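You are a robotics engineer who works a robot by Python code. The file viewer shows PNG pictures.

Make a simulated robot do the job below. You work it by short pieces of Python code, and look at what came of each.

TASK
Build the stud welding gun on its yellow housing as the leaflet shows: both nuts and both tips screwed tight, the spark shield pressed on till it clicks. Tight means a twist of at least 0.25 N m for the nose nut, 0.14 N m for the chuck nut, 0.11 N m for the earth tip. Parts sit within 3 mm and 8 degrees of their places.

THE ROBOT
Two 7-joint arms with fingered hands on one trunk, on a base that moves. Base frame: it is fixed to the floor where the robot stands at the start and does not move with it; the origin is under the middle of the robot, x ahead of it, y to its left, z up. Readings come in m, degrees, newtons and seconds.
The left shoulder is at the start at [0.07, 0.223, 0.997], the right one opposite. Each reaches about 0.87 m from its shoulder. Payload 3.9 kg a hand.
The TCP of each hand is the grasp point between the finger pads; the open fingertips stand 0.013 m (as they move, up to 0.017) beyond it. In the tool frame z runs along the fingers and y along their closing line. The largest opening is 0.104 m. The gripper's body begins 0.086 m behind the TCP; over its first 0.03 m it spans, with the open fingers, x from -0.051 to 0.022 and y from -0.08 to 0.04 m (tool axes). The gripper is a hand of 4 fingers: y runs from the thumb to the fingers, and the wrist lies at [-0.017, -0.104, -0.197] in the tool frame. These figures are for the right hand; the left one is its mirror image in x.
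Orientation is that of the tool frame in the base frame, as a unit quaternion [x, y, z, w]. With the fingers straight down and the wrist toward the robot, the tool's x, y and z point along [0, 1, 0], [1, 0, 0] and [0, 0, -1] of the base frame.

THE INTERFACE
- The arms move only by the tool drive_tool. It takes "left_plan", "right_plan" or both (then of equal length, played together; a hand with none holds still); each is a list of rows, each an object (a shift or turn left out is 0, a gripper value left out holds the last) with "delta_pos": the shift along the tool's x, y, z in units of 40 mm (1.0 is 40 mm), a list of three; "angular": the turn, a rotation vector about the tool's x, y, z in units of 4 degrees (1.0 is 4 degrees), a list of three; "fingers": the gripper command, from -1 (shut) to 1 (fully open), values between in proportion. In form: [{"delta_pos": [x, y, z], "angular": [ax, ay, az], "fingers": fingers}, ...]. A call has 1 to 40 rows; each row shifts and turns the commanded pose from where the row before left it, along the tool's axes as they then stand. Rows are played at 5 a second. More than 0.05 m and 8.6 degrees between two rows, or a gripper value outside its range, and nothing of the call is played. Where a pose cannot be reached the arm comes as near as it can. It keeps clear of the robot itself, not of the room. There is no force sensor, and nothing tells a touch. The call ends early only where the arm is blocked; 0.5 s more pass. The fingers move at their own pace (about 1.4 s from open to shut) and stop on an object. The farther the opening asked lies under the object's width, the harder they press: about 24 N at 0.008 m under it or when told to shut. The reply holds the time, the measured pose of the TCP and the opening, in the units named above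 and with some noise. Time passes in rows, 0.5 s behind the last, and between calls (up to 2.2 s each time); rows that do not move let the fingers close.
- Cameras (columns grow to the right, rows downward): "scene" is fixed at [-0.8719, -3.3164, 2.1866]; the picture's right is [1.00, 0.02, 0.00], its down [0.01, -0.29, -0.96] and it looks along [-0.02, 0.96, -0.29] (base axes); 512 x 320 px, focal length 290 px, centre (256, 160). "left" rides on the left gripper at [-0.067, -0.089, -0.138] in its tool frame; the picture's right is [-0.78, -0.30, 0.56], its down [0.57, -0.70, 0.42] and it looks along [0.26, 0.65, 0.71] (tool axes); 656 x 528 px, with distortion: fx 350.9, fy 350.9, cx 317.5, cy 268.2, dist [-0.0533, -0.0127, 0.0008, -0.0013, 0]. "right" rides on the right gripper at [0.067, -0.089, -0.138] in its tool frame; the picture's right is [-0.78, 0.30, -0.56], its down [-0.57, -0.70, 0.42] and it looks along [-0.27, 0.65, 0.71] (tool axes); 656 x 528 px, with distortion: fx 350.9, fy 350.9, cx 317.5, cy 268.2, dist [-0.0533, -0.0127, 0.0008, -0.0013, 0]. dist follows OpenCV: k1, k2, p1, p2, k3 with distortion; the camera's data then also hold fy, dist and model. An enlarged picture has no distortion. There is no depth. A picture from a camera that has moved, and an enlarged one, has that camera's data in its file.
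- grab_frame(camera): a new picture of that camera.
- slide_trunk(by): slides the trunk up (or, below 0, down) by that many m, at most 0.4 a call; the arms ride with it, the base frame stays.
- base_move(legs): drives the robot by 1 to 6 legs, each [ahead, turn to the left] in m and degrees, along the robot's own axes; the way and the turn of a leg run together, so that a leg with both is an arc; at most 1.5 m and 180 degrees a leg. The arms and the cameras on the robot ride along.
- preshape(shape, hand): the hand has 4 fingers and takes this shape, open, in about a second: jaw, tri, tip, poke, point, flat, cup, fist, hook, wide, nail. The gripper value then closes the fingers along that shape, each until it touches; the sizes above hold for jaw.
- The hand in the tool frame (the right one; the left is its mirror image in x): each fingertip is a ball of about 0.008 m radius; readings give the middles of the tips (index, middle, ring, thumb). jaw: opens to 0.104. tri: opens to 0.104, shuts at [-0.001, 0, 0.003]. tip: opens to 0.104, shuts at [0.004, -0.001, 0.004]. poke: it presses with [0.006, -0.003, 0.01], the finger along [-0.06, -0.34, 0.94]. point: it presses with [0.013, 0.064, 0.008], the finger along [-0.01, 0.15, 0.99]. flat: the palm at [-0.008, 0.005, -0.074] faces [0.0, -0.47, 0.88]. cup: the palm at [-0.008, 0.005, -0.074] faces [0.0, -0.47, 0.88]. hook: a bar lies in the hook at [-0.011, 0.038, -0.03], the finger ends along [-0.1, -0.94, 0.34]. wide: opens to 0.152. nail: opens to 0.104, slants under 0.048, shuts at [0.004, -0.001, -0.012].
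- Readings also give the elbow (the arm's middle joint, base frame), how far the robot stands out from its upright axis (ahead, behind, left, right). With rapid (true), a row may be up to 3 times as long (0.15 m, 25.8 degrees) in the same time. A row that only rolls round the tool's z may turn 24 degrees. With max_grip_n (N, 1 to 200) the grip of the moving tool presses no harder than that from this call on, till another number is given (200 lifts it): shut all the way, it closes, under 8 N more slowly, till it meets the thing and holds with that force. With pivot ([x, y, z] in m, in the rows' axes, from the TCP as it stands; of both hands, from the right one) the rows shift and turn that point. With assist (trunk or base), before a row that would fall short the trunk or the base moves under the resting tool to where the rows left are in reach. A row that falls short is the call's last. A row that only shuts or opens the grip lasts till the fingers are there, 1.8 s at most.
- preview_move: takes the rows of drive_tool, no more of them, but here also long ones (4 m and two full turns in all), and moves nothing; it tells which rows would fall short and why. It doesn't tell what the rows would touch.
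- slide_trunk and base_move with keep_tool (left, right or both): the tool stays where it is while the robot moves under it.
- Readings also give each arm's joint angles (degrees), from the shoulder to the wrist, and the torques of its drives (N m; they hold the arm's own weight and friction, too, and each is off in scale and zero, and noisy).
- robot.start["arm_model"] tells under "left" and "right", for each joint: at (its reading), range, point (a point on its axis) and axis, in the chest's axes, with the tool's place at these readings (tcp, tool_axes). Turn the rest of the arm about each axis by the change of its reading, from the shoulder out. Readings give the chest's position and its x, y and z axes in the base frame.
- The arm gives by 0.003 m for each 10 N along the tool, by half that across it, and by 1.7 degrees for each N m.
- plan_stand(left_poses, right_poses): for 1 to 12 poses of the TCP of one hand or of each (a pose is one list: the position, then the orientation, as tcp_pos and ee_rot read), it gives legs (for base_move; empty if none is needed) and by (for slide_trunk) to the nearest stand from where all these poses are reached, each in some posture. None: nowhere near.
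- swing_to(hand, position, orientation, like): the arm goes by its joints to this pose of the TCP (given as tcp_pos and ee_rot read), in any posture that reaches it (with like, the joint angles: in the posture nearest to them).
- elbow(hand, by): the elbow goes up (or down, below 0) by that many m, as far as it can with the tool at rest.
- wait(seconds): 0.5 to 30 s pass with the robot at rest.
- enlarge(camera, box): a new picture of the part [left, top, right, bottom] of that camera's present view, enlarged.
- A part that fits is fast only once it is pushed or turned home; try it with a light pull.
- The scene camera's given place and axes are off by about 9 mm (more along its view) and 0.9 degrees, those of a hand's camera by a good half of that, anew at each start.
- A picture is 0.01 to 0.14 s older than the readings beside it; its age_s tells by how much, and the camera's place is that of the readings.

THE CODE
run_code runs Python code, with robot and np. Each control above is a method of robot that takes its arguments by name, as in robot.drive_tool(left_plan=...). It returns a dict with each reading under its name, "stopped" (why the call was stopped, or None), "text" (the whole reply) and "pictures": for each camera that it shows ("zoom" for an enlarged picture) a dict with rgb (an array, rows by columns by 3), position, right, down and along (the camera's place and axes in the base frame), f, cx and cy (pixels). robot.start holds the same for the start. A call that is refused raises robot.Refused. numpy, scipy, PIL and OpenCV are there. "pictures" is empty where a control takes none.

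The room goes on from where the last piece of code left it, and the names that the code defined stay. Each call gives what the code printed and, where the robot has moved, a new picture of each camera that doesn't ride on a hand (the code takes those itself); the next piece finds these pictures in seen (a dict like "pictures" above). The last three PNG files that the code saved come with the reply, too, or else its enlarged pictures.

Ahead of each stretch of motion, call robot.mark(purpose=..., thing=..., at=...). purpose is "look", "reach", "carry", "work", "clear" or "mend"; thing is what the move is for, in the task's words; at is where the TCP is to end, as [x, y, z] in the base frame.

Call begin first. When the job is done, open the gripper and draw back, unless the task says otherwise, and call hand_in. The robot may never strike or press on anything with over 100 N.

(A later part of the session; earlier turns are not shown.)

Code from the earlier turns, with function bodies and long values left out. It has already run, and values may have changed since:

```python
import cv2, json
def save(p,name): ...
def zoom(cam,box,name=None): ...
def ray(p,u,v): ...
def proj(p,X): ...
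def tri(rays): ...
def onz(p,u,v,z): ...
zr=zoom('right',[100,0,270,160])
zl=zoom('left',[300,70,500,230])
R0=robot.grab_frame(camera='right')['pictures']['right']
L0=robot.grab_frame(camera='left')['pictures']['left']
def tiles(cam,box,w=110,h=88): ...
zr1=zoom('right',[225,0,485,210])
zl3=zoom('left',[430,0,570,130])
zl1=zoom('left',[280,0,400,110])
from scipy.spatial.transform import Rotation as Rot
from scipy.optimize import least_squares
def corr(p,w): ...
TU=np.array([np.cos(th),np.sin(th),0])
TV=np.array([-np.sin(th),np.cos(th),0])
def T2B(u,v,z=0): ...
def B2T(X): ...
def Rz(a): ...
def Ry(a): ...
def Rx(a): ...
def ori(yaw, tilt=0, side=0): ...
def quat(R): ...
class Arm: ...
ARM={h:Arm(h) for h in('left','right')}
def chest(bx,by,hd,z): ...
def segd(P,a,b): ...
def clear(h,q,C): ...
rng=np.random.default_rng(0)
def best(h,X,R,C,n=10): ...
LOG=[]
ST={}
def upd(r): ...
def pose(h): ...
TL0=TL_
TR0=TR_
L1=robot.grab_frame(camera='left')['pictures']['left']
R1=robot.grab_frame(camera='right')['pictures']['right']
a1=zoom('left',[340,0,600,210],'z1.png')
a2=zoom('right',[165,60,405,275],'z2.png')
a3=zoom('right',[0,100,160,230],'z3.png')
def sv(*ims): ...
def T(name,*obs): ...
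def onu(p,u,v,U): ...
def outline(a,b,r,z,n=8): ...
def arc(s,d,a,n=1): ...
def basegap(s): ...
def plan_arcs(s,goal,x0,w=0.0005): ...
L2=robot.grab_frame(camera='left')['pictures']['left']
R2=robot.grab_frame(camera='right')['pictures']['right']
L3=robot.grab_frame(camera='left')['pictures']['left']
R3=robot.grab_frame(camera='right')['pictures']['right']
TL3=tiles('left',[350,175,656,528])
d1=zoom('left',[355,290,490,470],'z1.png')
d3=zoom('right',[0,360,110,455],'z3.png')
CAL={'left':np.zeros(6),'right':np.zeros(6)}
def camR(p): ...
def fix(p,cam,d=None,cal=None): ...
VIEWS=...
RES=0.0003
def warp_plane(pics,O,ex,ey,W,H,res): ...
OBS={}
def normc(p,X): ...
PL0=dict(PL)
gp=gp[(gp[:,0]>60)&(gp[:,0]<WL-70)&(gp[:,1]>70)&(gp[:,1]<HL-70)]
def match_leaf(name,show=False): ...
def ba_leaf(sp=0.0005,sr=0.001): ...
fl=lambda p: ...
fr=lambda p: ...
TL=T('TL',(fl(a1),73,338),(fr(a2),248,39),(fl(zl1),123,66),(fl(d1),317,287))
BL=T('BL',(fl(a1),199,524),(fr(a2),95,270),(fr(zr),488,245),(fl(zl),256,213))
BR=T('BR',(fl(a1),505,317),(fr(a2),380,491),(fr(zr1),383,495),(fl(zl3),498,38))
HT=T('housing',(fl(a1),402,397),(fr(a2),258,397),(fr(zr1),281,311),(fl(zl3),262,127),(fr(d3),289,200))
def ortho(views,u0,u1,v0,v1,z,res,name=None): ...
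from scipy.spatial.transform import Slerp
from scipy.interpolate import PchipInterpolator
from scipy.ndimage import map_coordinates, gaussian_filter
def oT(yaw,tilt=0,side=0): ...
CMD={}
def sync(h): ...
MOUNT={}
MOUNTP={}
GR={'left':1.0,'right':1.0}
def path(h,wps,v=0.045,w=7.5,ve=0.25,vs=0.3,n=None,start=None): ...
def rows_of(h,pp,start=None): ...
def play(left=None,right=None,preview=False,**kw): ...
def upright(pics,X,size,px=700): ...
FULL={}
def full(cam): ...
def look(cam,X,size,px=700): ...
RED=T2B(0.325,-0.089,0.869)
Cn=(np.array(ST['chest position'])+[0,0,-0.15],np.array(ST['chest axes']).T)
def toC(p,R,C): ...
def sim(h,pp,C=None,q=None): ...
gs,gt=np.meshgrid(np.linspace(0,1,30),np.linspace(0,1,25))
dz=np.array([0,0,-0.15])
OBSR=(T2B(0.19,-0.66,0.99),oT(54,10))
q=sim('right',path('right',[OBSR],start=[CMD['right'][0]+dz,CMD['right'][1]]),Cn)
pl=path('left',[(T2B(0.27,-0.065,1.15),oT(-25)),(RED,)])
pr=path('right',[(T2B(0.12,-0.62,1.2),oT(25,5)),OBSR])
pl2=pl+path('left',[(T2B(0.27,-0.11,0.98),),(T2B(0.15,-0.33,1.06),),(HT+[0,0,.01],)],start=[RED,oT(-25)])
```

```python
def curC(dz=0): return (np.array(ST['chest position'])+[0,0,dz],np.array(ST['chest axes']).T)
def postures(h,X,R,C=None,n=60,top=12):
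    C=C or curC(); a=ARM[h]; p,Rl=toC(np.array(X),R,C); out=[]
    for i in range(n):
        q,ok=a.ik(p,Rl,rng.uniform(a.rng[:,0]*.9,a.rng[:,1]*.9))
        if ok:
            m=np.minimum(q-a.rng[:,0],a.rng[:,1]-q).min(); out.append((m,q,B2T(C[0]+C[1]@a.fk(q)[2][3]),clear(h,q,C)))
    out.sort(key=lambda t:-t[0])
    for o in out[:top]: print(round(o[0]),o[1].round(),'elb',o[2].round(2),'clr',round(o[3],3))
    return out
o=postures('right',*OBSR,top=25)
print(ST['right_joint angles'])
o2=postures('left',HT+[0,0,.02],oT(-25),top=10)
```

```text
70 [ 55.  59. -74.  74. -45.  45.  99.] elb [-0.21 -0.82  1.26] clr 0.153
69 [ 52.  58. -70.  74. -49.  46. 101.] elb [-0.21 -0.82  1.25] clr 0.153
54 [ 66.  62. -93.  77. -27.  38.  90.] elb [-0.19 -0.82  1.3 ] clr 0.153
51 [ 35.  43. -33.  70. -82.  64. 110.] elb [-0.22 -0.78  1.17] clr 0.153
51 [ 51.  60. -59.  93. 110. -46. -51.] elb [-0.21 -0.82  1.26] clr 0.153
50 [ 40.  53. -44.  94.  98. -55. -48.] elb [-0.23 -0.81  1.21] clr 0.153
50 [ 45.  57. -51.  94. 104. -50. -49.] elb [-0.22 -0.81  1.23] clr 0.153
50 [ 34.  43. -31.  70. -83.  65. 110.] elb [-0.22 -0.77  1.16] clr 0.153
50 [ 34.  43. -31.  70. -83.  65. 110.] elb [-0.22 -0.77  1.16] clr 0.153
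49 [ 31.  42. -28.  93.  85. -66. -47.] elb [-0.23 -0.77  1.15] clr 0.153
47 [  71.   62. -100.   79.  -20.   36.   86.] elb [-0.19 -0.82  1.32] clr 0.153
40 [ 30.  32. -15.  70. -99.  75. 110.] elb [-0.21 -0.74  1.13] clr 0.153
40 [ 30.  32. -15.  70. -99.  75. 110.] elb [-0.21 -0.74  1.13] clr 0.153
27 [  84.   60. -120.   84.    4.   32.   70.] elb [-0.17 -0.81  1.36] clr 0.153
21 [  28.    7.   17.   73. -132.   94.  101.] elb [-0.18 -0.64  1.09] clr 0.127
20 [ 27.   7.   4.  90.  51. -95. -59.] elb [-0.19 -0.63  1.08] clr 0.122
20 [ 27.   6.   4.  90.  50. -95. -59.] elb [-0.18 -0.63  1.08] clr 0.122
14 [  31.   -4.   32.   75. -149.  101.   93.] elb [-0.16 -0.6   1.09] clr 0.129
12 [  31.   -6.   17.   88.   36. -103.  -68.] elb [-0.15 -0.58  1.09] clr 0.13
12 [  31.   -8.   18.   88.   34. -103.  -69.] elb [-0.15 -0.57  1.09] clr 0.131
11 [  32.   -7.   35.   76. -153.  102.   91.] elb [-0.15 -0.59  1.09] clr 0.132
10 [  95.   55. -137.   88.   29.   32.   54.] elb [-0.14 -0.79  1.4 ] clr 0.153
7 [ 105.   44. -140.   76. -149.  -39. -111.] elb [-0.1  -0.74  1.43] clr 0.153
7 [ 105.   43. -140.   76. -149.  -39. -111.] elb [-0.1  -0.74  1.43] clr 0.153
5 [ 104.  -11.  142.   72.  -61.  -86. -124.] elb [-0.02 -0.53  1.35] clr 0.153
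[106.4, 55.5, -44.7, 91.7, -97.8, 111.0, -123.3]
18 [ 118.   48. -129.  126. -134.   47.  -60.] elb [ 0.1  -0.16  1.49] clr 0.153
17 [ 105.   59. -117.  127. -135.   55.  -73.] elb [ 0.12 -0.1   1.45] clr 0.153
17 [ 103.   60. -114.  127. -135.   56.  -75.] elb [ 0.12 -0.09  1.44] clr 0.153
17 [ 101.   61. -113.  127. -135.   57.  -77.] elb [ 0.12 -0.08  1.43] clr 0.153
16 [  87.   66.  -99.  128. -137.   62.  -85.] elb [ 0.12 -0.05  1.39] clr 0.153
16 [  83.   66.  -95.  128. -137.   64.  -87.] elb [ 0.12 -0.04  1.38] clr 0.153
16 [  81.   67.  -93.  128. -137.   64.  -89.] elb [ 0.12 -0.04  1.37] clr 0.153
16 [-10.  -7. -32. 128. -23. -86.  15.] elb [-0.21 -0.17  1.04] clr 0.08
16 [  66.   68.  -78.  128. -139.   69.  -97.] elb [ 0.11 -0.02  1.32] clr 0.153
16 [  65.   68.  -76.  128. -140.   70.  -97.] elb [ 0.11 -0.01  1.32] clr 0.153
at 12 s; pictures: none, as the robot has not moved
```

```python
W1=T2B(0.12,-0.68,1.25)
robot.mark(purpose='look',thing='yellow housing',at=OBSR[0].round(3).tolist())
r=upd(robot.swing_to(hand='right',position=W1.tolist(),orientation=quat(oT(45,10)),like=[60,62,-50,98,105,-60,-45]))
print(r['time'],r['right_joint angles'],B2T(r['right_tcp_pos']),B2T(r['right_elbow']))
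CMD['right']=[W1,oT(45,10)]
robot.mark(purpose='reach',thing='red buffer (step 2)',at=RED.round(3).tolist())
r=upd(robot.preshape(shape='tri',hand='left')); print(r['text'])
save(full('left'),'l.png'); save(full('right'),'r.png')
VIEWS['R4']=('right',tiles('right',[0,0,400,330],w=160,h=128))
save(FULL['left'],'l.png'); save(FULL['right'],'r.png')
```

```text
16.6 [53.2, 85.3, -33.4, 116.9, 118.2, -59.4, -23.4] [ 0.12061348 -0.67970013  1.249     ] [-0.30606304 -0.8444757   1.3588    ]
time: 17.5
left_tcp_pos: [1.1209, 0.1936, 1.5571]
left_ee_rot: [0.869, 0.495, 0.0, 0.001]
left_opening: 0.104
left_shape: tri
left_fingertips: [[-0.0116, 0.0594, 0.0024], [0.0108, 0.0596, 0.0036], [0.0294, -0.0087, -0.051], [-0.0007, -0.0603, 0.001]]
left_joint angles: [-0.5, 137.2, 36.3, 81.2, 127.2, -85.4, 18.9]
left_joint torques: [7.86, 8.58, 4.49, -5.28, -1.07, 0.7, 0.14]
left_elbow: [0.8073, 0.436, 1.547]
right_tcp_pos: [0.89, -0.2902, 1.2509]
right_ee_rot: [0.454, 0.887, 0.077, 0.039]
right_opening: 0.1038
right_shape: jaw
right_fingertips: [[0.0123, 0.0586, 0.003], [-0.0107, 0.0599, 0.004], [-0.0348, 0.0604, -0.0006], [-0.0003, -0.0598, 0.0015]]
right_joint angles: [53.3, 85.3, -33.4, 116.9, 118.1, -59.4, -23.2]
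right_joint torques: [13.13, 8.31, 10.63, 0.91, -0.42, 0.59, -0.01]
right_elbow: [0.4432, -0.3877, 1.3601]
trunk travel left (down, up): [-0.778, 0.162]
robot x, y, heading: [0.5177, 0.131, -30.5]
stands out: [0.602, 0.237, 0.484, 0.556]
chest position: [0.5193, 0.1324, 1.3254]
chest axes: [[0.8604, -0.5097, -0.0001], [0.5097, 0.8604, 0.0], [0.0001, 0.0, 1.0]]
at 18 s; pictures: scene, l.png, r.png
```

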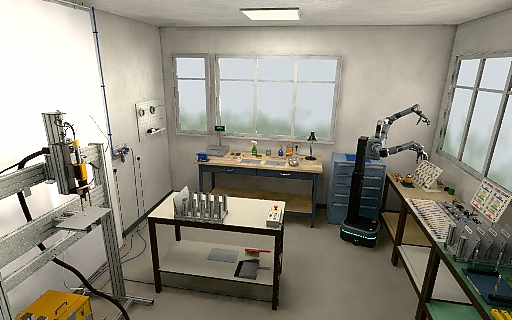

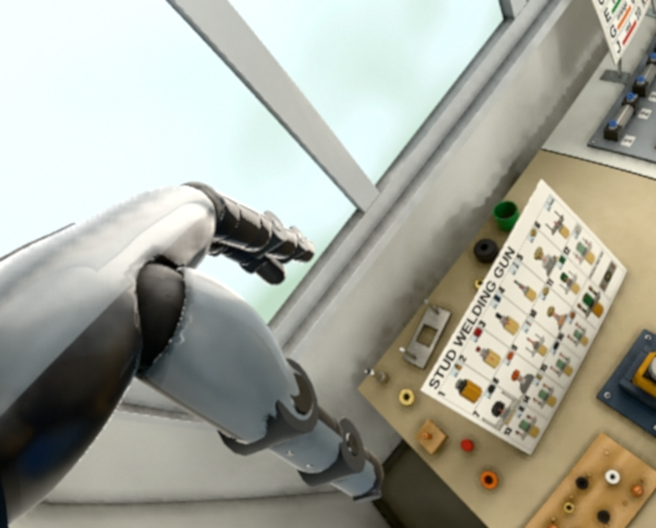

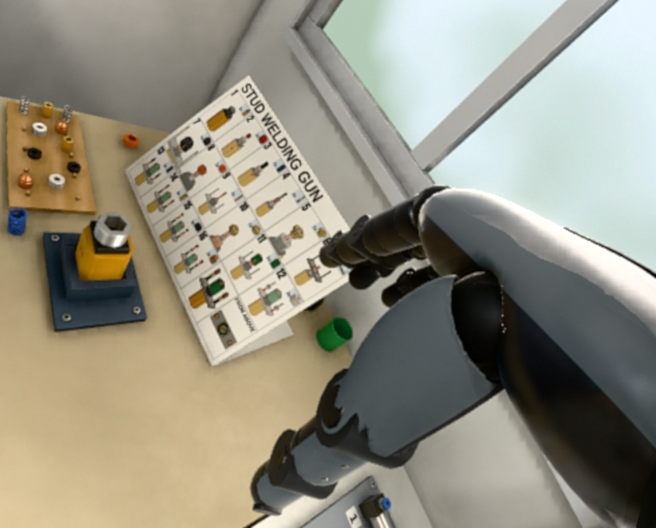

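```python
for h in MOUNTP: MOUNTP[h]=np.array([(-1 if h=='left' else 1)*0.0677,-0.0887,-0.1374])
def camat(h,p,R):
    Rc=R@MOUNT[h]; d=dict(FULL[h]); d['position']=p+R@MOUNTP[h]; d['right'],d['down'],d['along']=Rc.T; return fix(d,h)
H4=look('right',HT-[0,0,.02],0.11); SP=T2B(0.05,-0.307,0.87); S4=look('right',SP,0.07); SH4=look('right',T2B(0.55,-0.57,0.87),0.2)
sv(('z1.png',np.hstack([H4['rgb'],S4['rgb']])),('z2.png',SH4['rgb']))
for pos,R in [OBSR,(T2B(0.17,-0.66,1.01),oT(50,22)),(T2B(0.18,-0.64,1.02),oT(50,25))]:
    c=camat('right',pos,R); print(B2T(c['position']).round(3),proj(c,[HT+[0,0,z]+TV*v for z,v in((-.05,0),(0,0),(.1,0),(.16,0),(.1,-.063),(.1,.063))]).round().tolist())
match_leaf('R4')
```

```text
[ 0.073 -0.704  1.112] [[144.0, 83.0], [165.0, 30.0], [227.0, -104.0], [280.0, -169.0], [244.0, -81.0], [215.0, -118.0]]
[ 0.036 -0.714  1.107] [[115.0, 143.0], [138.0, 96.0], [197.0, -18.0], [242.0, -93.0], [222.0, 9.0], [179.0, -36.0]]
[ 0.042 -0.698  1.111] [[95.0, 170.0], [119.0, 121.0], [180.0, 6.0], [227.0, -72.0], [206.0, 34.0], [162.0, -14.0]]
R4 1124 397
at 18 s; pictures: z1.png, z2.png
```

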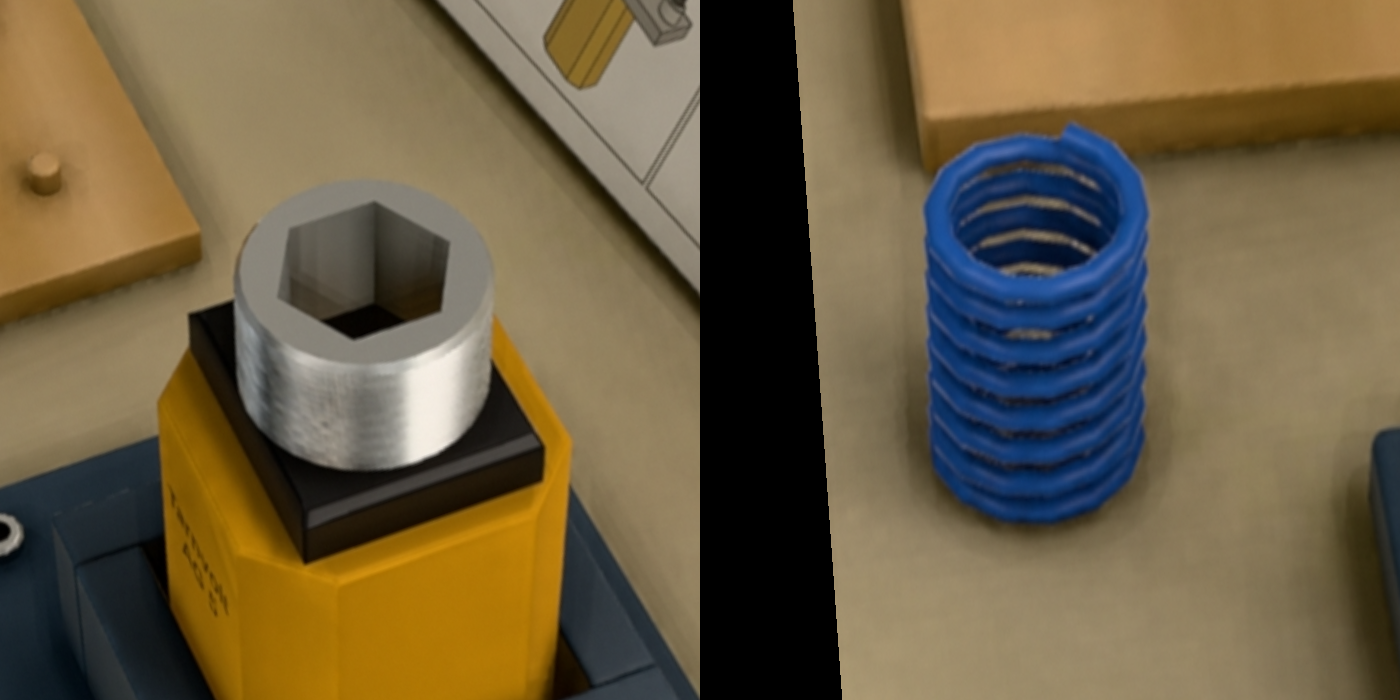

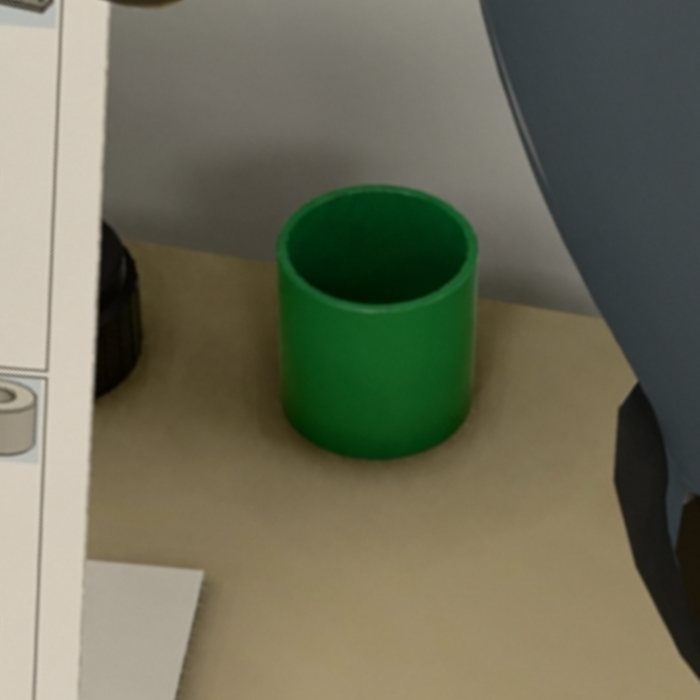

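```python
OBSR=(T2B(0.205,-0.61,1.085),oT(48,45))
c=camat('right',*OBSR); print(B2T(c['position']).round(3),proj(c,[HT+[0,0,z]+TV*v for z,v in((-.05,0),(0,0),(.1,0),(.16,0),(.1,-.063),(.1,.063))]).round().tolist())
def gv(w): return float(np.clip(2*w/0.104-1,-1,1))
pl=path('left',[(T2B(0.27,-0.085,1.2),oT(-25),0.4),(RED+[0,0,0.075],None,gv(0.046))]); pr=path('right',[OBSR],n=len(pl)-4)
r=play(pl,pr,preview=True)
if 'every row' in r['text']:
    robot.mark(purpose='reach',thing='red buffer (step 2)',at=RED.round(3).tolist())
    play(pl,pr); print(ST['left_fingertips'])
    save(full('left'),'l.png'); save(full('right'),'r.png')
```

```text
[ 0.05  -0.68   1.125] [[-35.0, 302.0], [-3.0, 247.0], [72.0, 130.0], [123.0, 58.0], [97.0, 161.0], [54.0, 108.0]]
17 every row is in reach
left fingertips at the last pose, as now bent (base frame): [[1.226, 0.219, 0.941], [1.239, 0.237, 0.94], [1.194, 0.291, 0.995], [1.134, 0.296, 0.943]]
right fingertips at the last pose, as now bent (base frame): [[1.012, -0.198, 1.125], [1.027, -0.215, 1.125], [1.04, -0.235, 1.127], [0.953, -0.261, 1.042]]
left t 21.4 T [ 0.3247 -0.0887  0.9412] err mm [-0.3  0.3 -2.8] deg [ 0.    0.   -0.31] open 0.0462 q [-10.2, 51.0, 0.8, 107.3, 45.9, -55.1, 7.7] elb [-0.1   0.08  1.14]
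right t 21.4 T [ 0.205  -0.6112  1.0841] err mm [-0.2 -1.2 -0.9] deg [-0.15  0.05 -0.06] open 0.1038 q [27.1, 53.3, -28.5, 100.3, 128.0, -39.3, -68.7] elb [-0.28 -0.8   1.18]
[[-0.01, 0.0302, 0.0041], [0.0112, 0.0305, 0.0039], [0.0307, -0.0067, -0.0543], [-0.0003, -0.032, 0.0033]]
at 21 s; pictures: scene, l.png, r.png
```

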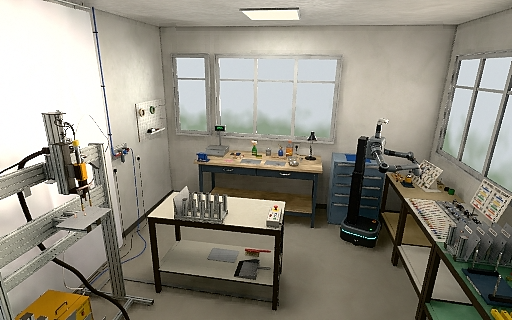

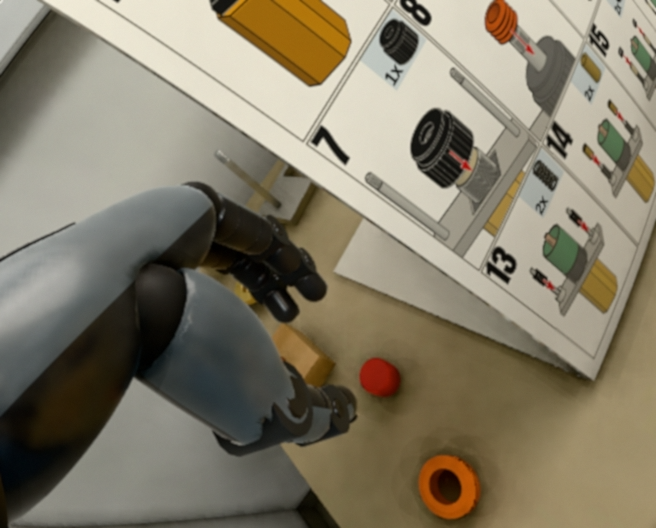

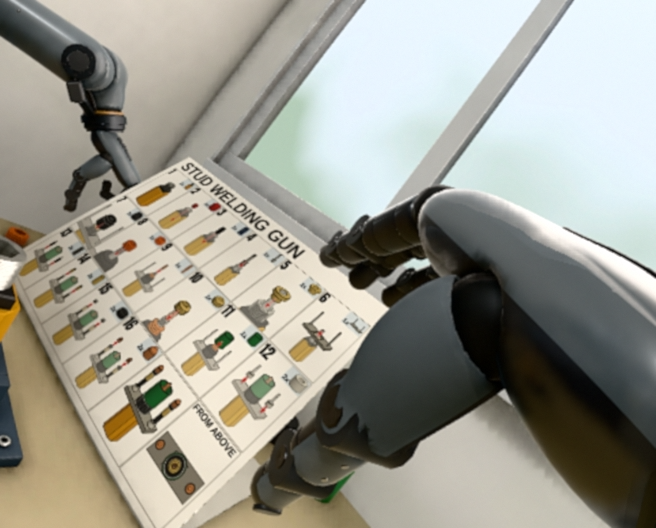

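```python
VIEWS['R5']=('right',tiles('right',[10,150,390,528],w=200,h=160)); VIEWS['L5']=('left',tiles('left',[150,0,656,390],w=260,h=208))
match_leaf('R5'); match_leaf('L5'); LP=ba_leaf()
RD5=look('left',RED-[0,0,.01],0.06); BE5=look('left',T2B(0.262,-0.068,0.86),0.06); PL5=look('left',T2B(0.535,-0.165,0.9),0.16)
HV=look('right',CMD['left'][0]+[-.04,0,.1],0.36)
sv(('z1.png',np.hstack([RD5['rgb'],BE5['rgb']])),('z2.png',np.hstack([PL5['rgb'],HV['rgb']])))
def campose(h):
    p=full(h); R=camR(p)@MOUNT[h].T; return p['position']-R@MOUNTP[h],R
for h in('left','right'): p,R=campose(h); print(h,((p-CMD[h][0])*1000).round(1),np.degrees(Rot.from_matrix(R@CMD[h][1].T).as_rotvec()).round(2))
```

```text
R5 853 406
L5 252 124
L0 0.036 [-0.26  0.47 -0.01] [-0.001  0.009  0.114]
R0 0.044 [-0.05  0.22 -0.19] [0.074 0.068 0.067]
L1 0.02 [0.18 0.07 0.03] [ 0.021 -0.037 -0.   ]
R1 0.047 [ 0.01 -0.29  0.11] [ 0.002 -0.034 -0.043]
R2 0.022 [-0.2  -0.05  0.14] [-0.032  0.012 -0.05 ]
L3 0.034 [ 0.01  0.05 -0.56] [-0.011  0.005 -0.055]
R3 0.045 [ 0.13 -0.1   0.58] [-0.055 -0.094  0.09 ]
R4 0.039 [ 0.12  0.49 -0.16] [-0.036 -0.026  0.002]
R5 0.05 [ 0.22 -0.15 -0.31] [ 0.014  0.044 -0.008]
L5 0.114 [-0.19 -1.36  0.44] [ 0.011  0.024 -0.016]
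left [ 0.66 -2.76  2.64] [ 0.046 -0.047  0.554] sd [0.9  1.36 0.93] [0.06  0.061 0.063]
right [ 2.24 -4.22  5.94] [ 0.304 -0.1    0.311] sd [1.19 0.79 0.78] [0.065 0.05  0.056]
left [ 1.2  0.4 -2. ] [-0.04 -0.09 -0.15]
right [ 0.  -2.1 -1.3] [-0.15 -0.12  0.08]
at 21 s; pictures: z1.png, z2.png
```

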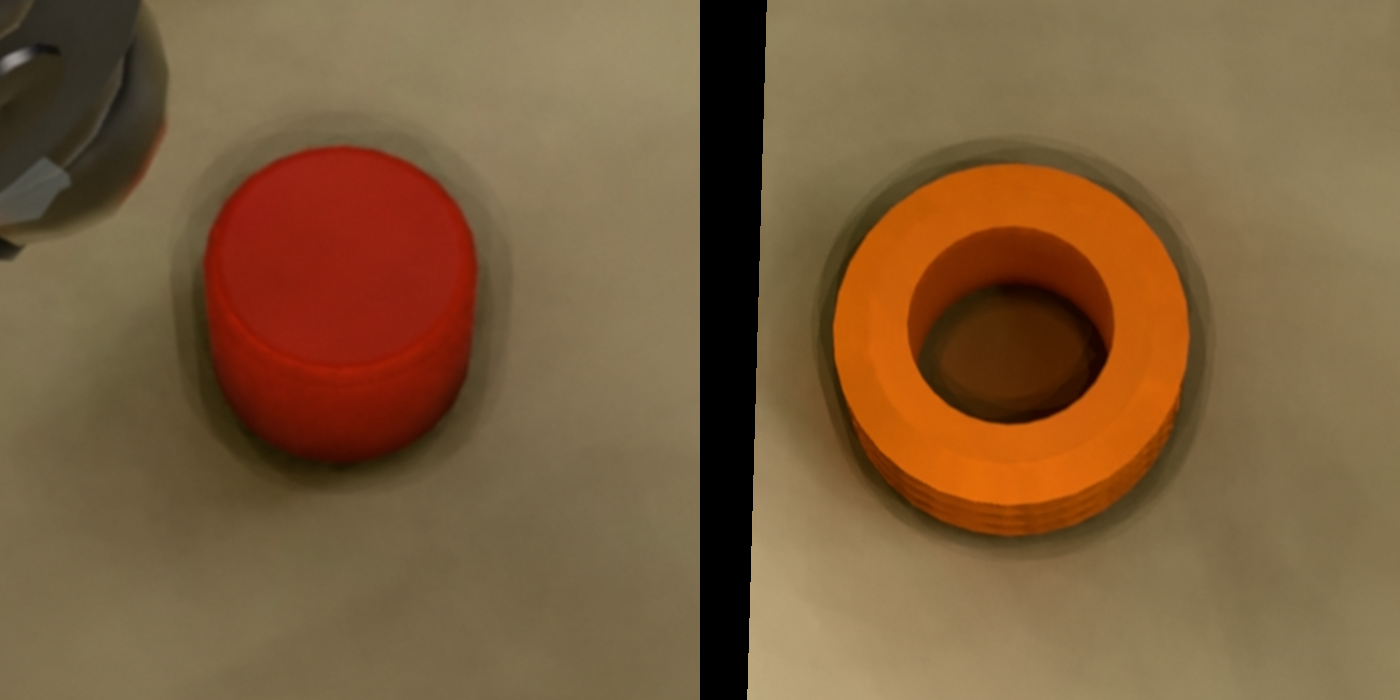

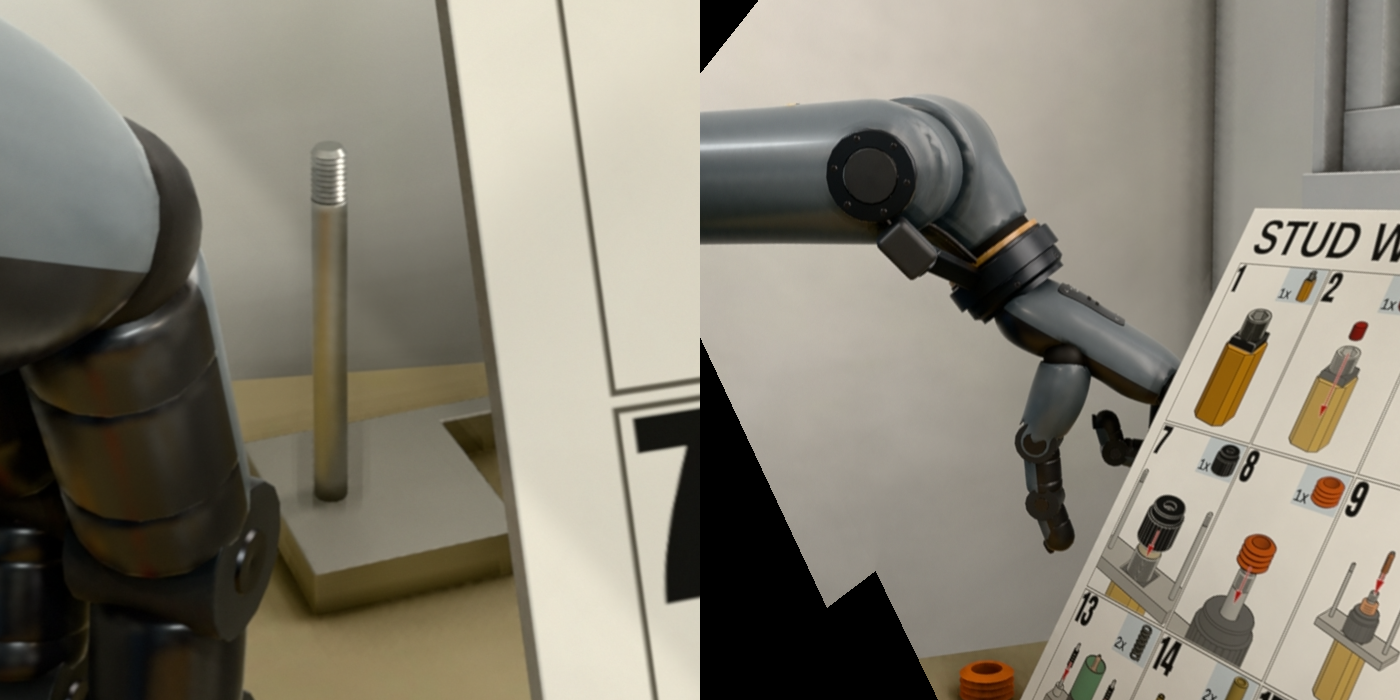

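```python
def refix(V):
    # re-apply the present calibration to an upright view
    if 'calused' not in V: return V
    return V
def axis_frame(a):
    a=np.array(a,float); a/=np.linalg.norm(a); e1=TU-a*(TU@a); e1/=np.linalg.norm(e1); return e1,np.cross(a,e1),a
UP=np.array([0,0,1.])
def e_circle(V,c,r,a=UP,a0=0,a1=360,n=48):
    # angles from the side facing the camera (0 = near, 90 = picture's right, 180 = far)
    a=a/np.linalg.norm(a); e1=V['position']-c; e1=e1-a*(e1@a); e1/=np.linalg.norm(e1); e2=np.cross(a,e1)
    t=np.radians(np.linspace(a0,a1,n))[:,None]
    return c+r*(np.cos(t)*e1+np.sin(t)*e2),-np.sin(t)*e1+np.cos(t)*e2
def e_line(A,B,n=16,m=0.08):
    t=np.linspace(m,1-m,n)[:,None]; d=(B-A)/np.linalg.norm(B-A); return A+t*(B-A),np.tile(d,(n,1))
def e_side(V,c,r,h0,h1,a=UP,sides=(-1,1),n=20):
    a=a/np.linalg.norm(a); e1=V['position']-c; e1=e1-a*(e1@a); D=np.linalg.norm(e1); e1/=D; e2=np.cross(a,e1); cs=r/D; out=[]
    for s in sides:
        o=c+r*(cs*e1+s*np.sqrt(1-cs*cs)*e2); out.append(e_line(o+a*h0,o+a*h1,n,0))
    return out
def edgefit(model,x0,views,sig=None,ks=(14,8,4,3),blur=1.2,minG=1.5,verbose=True):
    x=np.array(x0,float); x0=x.copy(); sig=np.full(len(x),0.02) if sig is None else np.array(sig,float); fr_=sig>0
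    ims=[gaussian_filter(V['rgb'].astype(np.float32),(blur,blur,0)) for V in views]
    def getP(x,i):
        E=model(x,views[i],i); return np.vstack([e[0] for e in E]),np.vstack([e[1] for e in E])
    for k in ks:
        obs=[]
        for i,V in enumerate(views):
            P,Tn=getP(x,i); uv=proj(V,P); t=proj(V,P+Tn*1e-4)-uv; t/=np.linalg.norm(t,axis=1)[:,None]+1e-12; nrm=np.stack([-t[:,1],t[:,0]],1)
            s=np.arange(-k-1,k+1.01,0.5); Q=uv[:,None]+s[None,:,None]*nrm[:,None]
            pr=np.stack([sum(map_coordinates(ims[i][...,c],[Q[...,1]+o*t[:,1:2],Q[...,0]+o*t[:,0:1]],order=1,mode='nearest') for o in(-2,0,2))/3 for c in range(3)],-1)
            g=np.linalg.norm(pr[:,2:]-pr[:,:-2],axis=-1); ss=s[1:-1]
            j=(g*np.exp(-0.5*(ss/(k*1.2))**2))[:,1:-1].argmax(1)+1; ar=np.arange(len(j)); a_,b_,c_=g[ar,j-1],g[ar,j],g[ar,j+1]
            off=ss[j]+0.5*np.clip(0.5*(a_-c_)/(a_-2*b_+c_-1e-9),-1,1); ok=(b_>minG)&(b_>=a_)&(b_>=c_)&(uv.min(1)>2)&(uv.max(1)<V['rgb'].shape[0]-3)
            obs.append((uv+off[:,None]*nrm,nrm,ok))
        def f(y):
            xx=x.copy(); xx[fr_]=y
            return np.concatenate([(((proj(V,getP(xx,i)[0])-obs[i][0])*obs[i][1]).sum(1))*obs[i][2] for i,V in enumerate(views)]+[(y-x0[fr_])/sig[fr_]])
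        x[fr_]=least_squares(f,x[fr_],loss='cauchy',f_scale=max(0.8,k/6),x_scale=sig[fr_]).x
    e=f(x[fr_])[:-fr_.sum()]; okk=np.concatenate([o[2] for o in obs])
    if verbose: print('fit inliers %.2f'%((np.abs(e)<1.5)&okk).mean(),'med px %.2f'%np.median(np.abs(e[okk])))
    return x
def overlay(model,x,views,name=None,col=(0,255,255)):
    out=[]
    for i,V in enumerate(views):
        im=V['rgb'].copy()
        for P,_ in model(x,V,i):
            for u in proj(V,P): cv2.circle(im,(int(round(u[0]*8)),int(round(u[1]*8))),9,col,-1,cv2.LINE_AA,3)
        out.append(im)
    im=np.hstack(out)
    if name: sv((name,im))
    return im
def relook(cam,pics,X,size,px=700):
    V=upright([fix(p,cam) for p in pics],X,size,px); V['raw']=pics; V['cam']=cam; return V
def hexpts(c,af,ang,R=None):
    t=np.radians(ang-9+60*np.arange(6)); d=np.stack([np.cos(t),np.sin(t),0*t],1)*af/np.sqrt(3)
    return c+(d if R is None else d@R.T)
def e_poly(P,n=8,idx=None): return [e_line(P[i],P[(i+1)%len(P)],n) for i in (range(len(P)) if idx is None else idx)]
hv=[relook('right',H4['raw'],HT-[0,0,.01],0.075),relook('right',[d3],HT-[0,0,.01],0.075),relook('left',TL0,HT-[0,0,.01],0.075),relook('right',TR0,HT-[0,0,.01],0.075)]
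def m_hex(x,V,i): return e_poly(hexpts(x[:3],x[3],x[4]))
hc=[B2T(onz(H4,*p,0.987)) for p in [(375,201),(450,242),(443,312),(353,339),(277,297),(288,229)]]; hc=np.array(hc); print(hc.mean(0),np.degrees(np.arctan2(*(hc-hc.mean(0))[:,1::-1].T)))
xh=edgefit(m_hex,np.r_[T2B(*hc.mean(0)),0.025,12],hv,[.01,.01,.01,.003,10],ks=(20,14,8,4,3)); print(B2T(xh[:3]),xh[3:])
overlay(m_hex,xh,hv[:2],'z1.png'); overlay(m_hex,xh,hv[2:],'z2.png')
```

```text
[ 0.14104533 -0.39424617  0.987     ] [  58.99597947   -1.02752584  -60.27254427 -121.28109183  178.76431573
  120.37808025]
fit inliers 0.32 med px 0.10
[ 0.14068312 -0.39596626  0.98920242] [ 0.02478673 -0.76310557]
at 21 s; pictures: z1.png, z2.png
```

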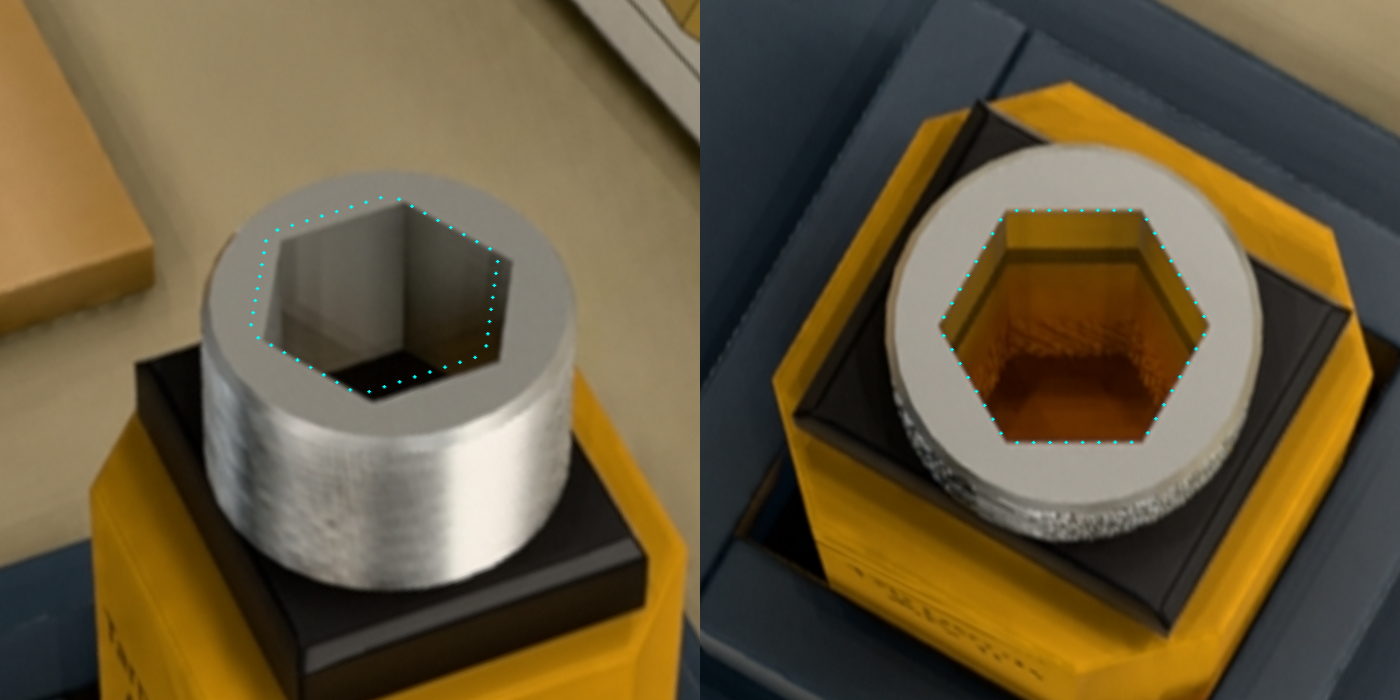

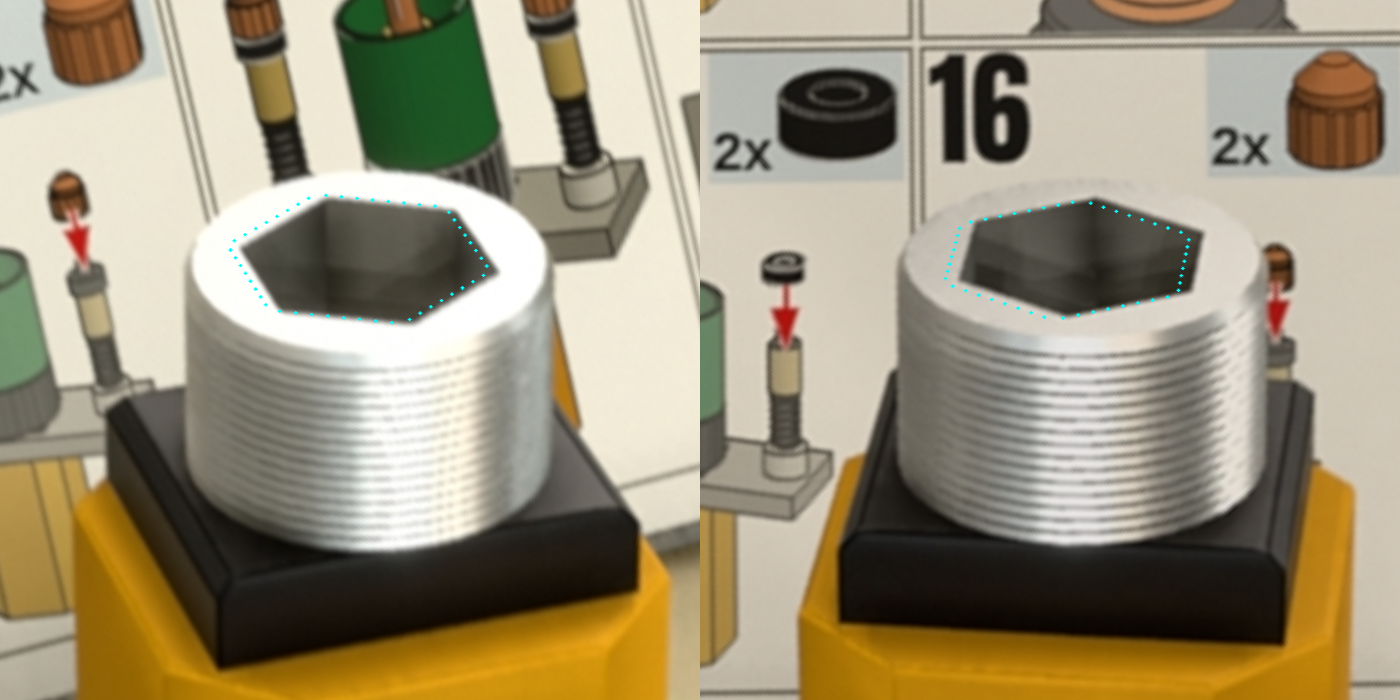

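```python
VD={}
def vkey(p): return tuple(np.round(np.r_[p['position'],p['along']],4))
def fix(p,cam,d=None,cal=None):
    c=CAL[cam] if cal is None else cal
    if d is None: d=VD.get(vkey(p))
    R=camR(p); t=np.array(p['position'])+R@c[:3]; R=R@Rot.from_rotvec(c[3:]).as_matrix()
    if d is not None: t=t+d[:3]; R=Rot.from_rotvec(d[3:]).as_matrix()@R
    q=dict(p); q['position']=t; q['right'],q['down'],q['along']=R.T; return q
GPI=gp.astype(int)
XOBS={}  # extra points: name -> list of (view, normalized xy)
XP={}
def addobs(pname,vname,V,uv):
    o,d=ray(V,*uv); cam,pics=VIEWS[vname]; R=np.stack([V0[k] for V0 in [V['cam0']] for k in('right','down','along')],1); c=d@R
    XOBS.setdefault(pname,{})[vname]=c[:2]/c[2]
XL=np.zeros(11)
def leafpts(x):
    Gn=(GPI-[750,535])/750; O=x[:3]; R=Rot.from_rotvec(x[3:6]).as_matrix(); h=x[6:11]; w=1+h[3]*Gn[:,0]+h[4]*Gn[:,1]
    a=((1+h[0])*Gn[:,0]+h[2]*Gn[:,1])/w*750*RES; b=(1+h[1])*Gn[:,1]/w*750*RES
    return PL0['O']+750*RES*PL0['ex']+535*RES*PL0['ey']+O+a[:,None]*(R@PL0['ex'])+b[:,None]*(R@PL0['ey'])
SP_,SR_=0.0006,0.0012
def ba():
    global XL,LP,HLF
    names=[n for n in OBS]; n=len(names); pn=list(XOBS); m=len(pn)
    sub={nm:rng.permutation(len(OBS[nm][0]))[:100] for nm in names}
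    base={nm:(camR(VIEWS[nm][1][0]),np.array(VIEWS[nm][1][0]['position'])) for nm in names}
    def vres(i,x,P,rep=False):
        nm=names[i]; cam=VIEWS[nm][0]; c=x[:6] if cam=='left' else x[6:12]; d=x[23+3*m+6*i:29+3*m+6*i]; R,t=base[nm]
        t=t+R@c[:3]+d[:3]; R=Rot.from_rotvec(d[3:]).as_matrix()@R@Rot.from_rotvec(c[3:]).as_matrix()
        ids,o=OBS[nm]; s=sub[nm]; q=(P[ids[s]]-t)@R; sg=np.hypot(0.0001,0.00006/q[:,2:]); e=(q[:,:2]/q[:,2:]-o[s])/sg/1.5; out=[e.ravel(),d[:3]/SP_,d[3:]/SR_]; ee=[]
        for j,k in enumerate(pn):
            if nm in XOBS[k]:
                q=(x[23+3*j:26+3*j]-t)@R; r_=(q[:2]/q[2]-XOBS[k][nm])*q[2]; out.append(r_/0.00008); ee.append((k,(r_*1000).round(2).tolist()))
        if rep: print(nm,np.sqrt((e**2).mean()).round(2),(d[:3]*1000).round(2),np.degrees(d[3:]).round(3),ee)
        return np.concatenate(out)
    def f(x,rep=False):
        P=leafpts(x[12:23]); return np.concatenate([vres(i,x,P,rep) for i in range(n)]+[x[:12]/np.tile([.004]*3+[.008]*3,2)])
    x0=np.r_[CAL['left'],CAL['right'],XL,np.ravel([XP[k] for k in pn]),np.ravel([VD.get(vkey(VIEWS[nm][1][0]),np.zeros(6)) for nm in names])]
    s=least_squares(f,x0,loss='soft_l1',x_scale=0.001,max_nfev=25); x=s.x; f(x,True); sd=np.sqrt(np.diag(np.linalg.inv(s.jac.T@s.jac)))
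    for k,c in((0,'left'),(6,'right')):
        CAL[c]=x[k:k+6].copy(); print(c,(x[k:k+3]*1000).round(2),np.degrees(x[k+3:k+6]).round(3),'sd',(sd[k:k+3]*1000).round(2))
    XL=x[12:23]; LP=leafpts(XL)
    for j,k in enumerate(pn): XP[k]=x[23+3*j:26+3*j]; print(k,B2T(XP[k]).round(4),(sd[23+3*j:26+3*j]*1000).round(2))
    for i,nm in enumerate(names): VD[vkey(VIEWS[nm][1][0])]=x[23+3*m+6*i:29+3*m+6*i]
def relook(cam,pics,X,size,px=700):
    ps=[fix(p,cam) for p in pics]; V=upright(ps,X,size,px); V['raw']=pics; V['cam']=cam; V['cam0']=ps[0]; return V
ba()
XP['hex']=xh[:3].copy()
for nm in('L0','R0','L1','R1','R3','R4'):
    cam,pics=VIEWS[nm]; V=relook(cam,pics if nm!='R4' else H4['raw'],HT-[0,0,.01],0.075)
    x=edgefit(m_hex,xh,[V],[.01,.01,0,.002,3],ks=(20,14,8,4,3)); print(nm,B2T(x[:3]).round(4),x[3:].round(5)); addobs('hex',nm,V,proj(V,x[:3])[0])
ba()
```

```text
L0 0.49 [-0.61  0.11 -0.57] [-0.026  0.012  0.095] []
R0 0.61 [-0.1   0.16 -0.57] [0.034 0.058 0.04 ] []
L1 0.23 [0.21 0.52 0.35] [-0.005  0.002 -0.02 ] []
R1 0.72 [-0.09 -0.79  0.2 ] [ 0.012 -0.052 -0.022] []
R2 0.35 [-0.44  0.27 -0.02] [-0.018  0.045 -0.04 ] []
L3 0.48 [0.1  0.13 0.01] [-0.037 -0.016 -0.069] []
R3 0.57 [0.49 0.38 0.64] [-0.115 -0.17   0.061] []
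R4 0.5 [0.26 0.46 0.17] [-0.104 -0.012 -0.054] []
R5 0.55 [ 0.89 -0.84 -0.37] [-0.056  0.06  -0.001] []
L5 0.48 [-0.05 -2.82  0.04] [ 0.005  0.001 -0.017] []
left [-0.42 -1.75  3.61] [0.136 0.025 0.493] sd [1.25 1.49 1.28]
right [ 2.4  -4.68  5.61] [ 0.258 -0.052  0.242] sd [1.49 1.07 1.2 ]
fit inliers 0.65 med px 0.29
L0 [ 0.1398 -0.3954  0.9892] [ 0.02455 -0.513  ]
fit inliers 0.79 med px 0.15
R0 [ 0.1394 -0.3971  0.9892] [ 0.02464 -0.67843]
fit inliers 0.52 med px 0.20
L1 [ 0.1414 -0.3959  0.9892] [ 0.02454 -0.59581]
fit inliers 0.54 med px 0.09
R1 [ 0.1412 -0.3971  0.9892] [ 0.02475 -0.74855]
fit inliers 0.85 med px 0.12
R3 [ 0.1428 -0.3969  0.9892] [ 0.02483 -0.79984]
fit inliers 0.75 med px 0.11
R4 [ 0.1425 -0.3983  0.9892] [ 0.02473 -0.84132]
L0 0.54 [-0.42  0.41 -0.34] [ 0.004 -0.032  0.111] [('hex', [-0.03, -0.01])]
R0 0.6 [-0.13  0.1  -0.47] [0.082 0.039 0.075] [('hex', [-0.03, 0.01])]
L1 0.23 [0.59 0.05 0.23] [ 0.024 -0.018 -0.006] [('hex', [0.07, -0.01])]
R1 0.69 [ 0.11 -0.57  0.33] [ 0.022 -0.02  -0.034] [('hex', [0.01, -0.1])]
R2 0.28 [-0.11 -0.01  0.02] [-0.042  0.007 -0.064] []
L3 0.47 [ 0.05  0.24 -0.63] [-0.017  0.021 -0.062] []
R3 0.61 [ 0.19 -0.08  0.66] [-0.045 -0.063  0.097] [('hex', [-0.01, -0.02])]
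R4 0.52 [-0.14  0.74 -0.04] [-0.055 -0.035 -0.017] [('hex', [-0.03, 0.04])]
R5 0.52 [ 0.28 -0.12 -0.37] [ 0.017  0.028 -0.003] []
L5 0.51 [-0.36 -1.39  0.85] [ 0.025  0.033 -0.012] []
left [ 0.68 -2.82  2.78] [ 0.05  -0.051  0.551] sd [0.99 1.36 0.99]
right [ 2.2  -4.61  5.94] [ 0.295 -0.091  0.314] sd [1.2  0.82 0.85]
hex [ 0.1422 -0.396   0.9879] [0.7  0.89 1.39]
at 21 s; pictures: none, as the robot has not moved
```

```python
HT=XP['hex'].copy()
def m_cyl(x,V,i):
    c=x[:3]; r=x[3]; h=x[4]
    return [e_circle(V,c,r,UP,80,280,30),e_circle(V,c-UP*h,r,UP,-75,75,30)]+e_side(V,c,r,-h*0.9,-h*0.1,n=10)
vs=[relook('left',RD5['raw'],RED-[0,0,.01],0.06,500)]+[relook(*VIEWS[n],RED-[0,0,.01],0.06,500) for n in('L3','L0','R0','R1')]
xr=edgefit(m_cyl,np.r_[RED,0.0113,0.018],vs,[.01,.01,.01,.002,.004],ks=(25,14,8,4,3)); print(B2T(xr[:3]),xr[3:])
overlay(m_cyl,xr,vs[:3],'z1.png'); overlay(m_cyl,xr,vs[3:],'z2.png')
```

```text
fit inliers 0.27 med px 0.31
[ 0.32874243 -0.08866187  0.86753827] [0.01145046 0.01564974]
at 21 s; pictures: z1.png, z2.png
```

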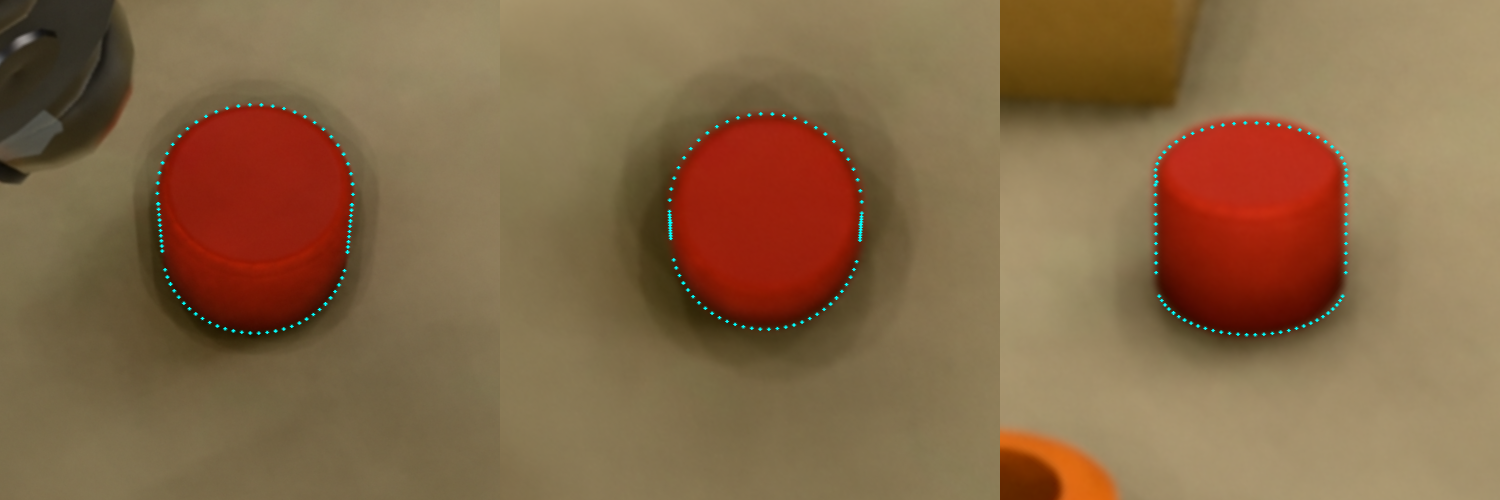

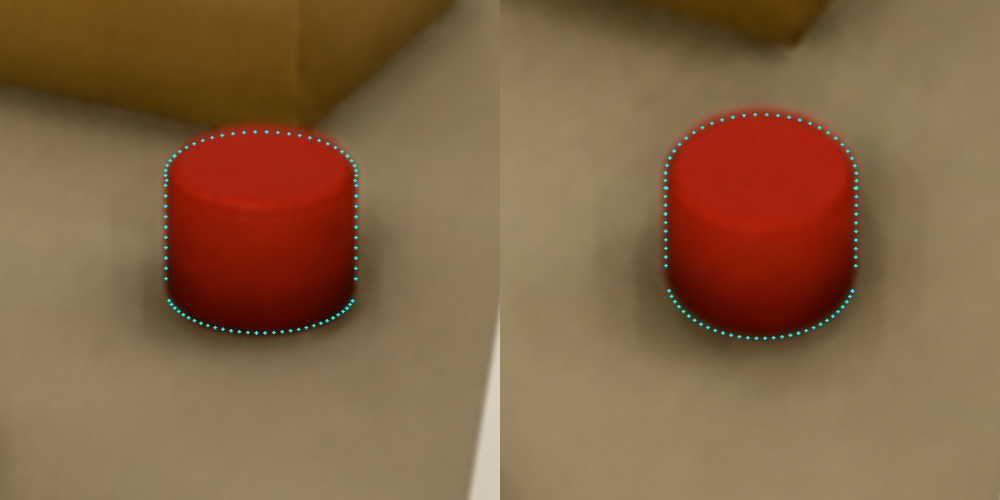

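```python
ZT=0.8505
def truepose(h):
    p=full(h); d=VD.get(vkey(p),np.zeros(6)); R=Rot.from_rotvec(d[3:]).as_matrix()@camR(p)@MOUNT[h].T
    return p['position']+d[:3]-R@MOUNTP[h],R
def bycam(h,camT,R): return (T2B(*camT)-R@MOUNTP[h],R)
for camT,R in [((0.07,-0.75,1.12),oT(66,40)),((0.06,-0.74,1.12),oT(64,38)),((0.06,-0.74,1.11),oT(62,30,-10))]:
    P_=bycam('right',camT,R); c=camat('right',*P_); print(B2T(P_[0]).round(3),proj(c,[HT+[0,0,z]+TV*v for z,v in((-.05,0),(0,0),(.1,0),(.16,0),(.1,-.063),(.1,.063))]).round().tolist())
OBSR=bycam('right',(0.06,-0.74,1.12),oT(64,38))
tp,tR=truepose('left'); off=CMD['left'][0]-tp; print(off*1000)
G=np.r_[xr[:2],0.867]-oT(-25)@np.array([0.0003,0.0007,0])
pl=path('left',[(G+off,oT(-25),gv(0.036))],v=0.025); pr=path('right',[OBSR])
r=play(pl,pr,preview=True)
```

```text
[ 0.195 -0.635  1.072] [[92.0, 279.0], [118.0, 238.0], [177.0, 152.0], [215.0, 97.0], [186.0, 168.0], [170.0, 139.0]]
[ 0.189 -0.631  1.066] [[98.0, 270.0], [125.0, 229.0], [183.0, 141.0], [222.0, 84.0], [196.0, 160.0], [174.0, 127.0]]
[ 0.205 -0.66   1.047] [[78.0, 163.0], [109.0, 123.0], [184.0, 32.0], [235.0, -26.0], [196.0, 54.0], [174.0, 16.0]]
[-0.80254368  0.97490884  1.246338  ]
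6 every row is in reach
left fingertips at the last pose, as now bent (base frame): [[1.206, 0.237, 0.864], [1.217, 0.254, 0.864], [1.197, 0.292, 0.922], [1.159, 0.281, 0.865]]
right fingertips at the last pose, as now bent (base frame): [[0.984, -0.206, 1.1], [1.003, -0.218, 1.1], [1.021, -0.234, 1.103], [0.939, -0.291, 1.029]]
at 21 s; pictures: scene
```

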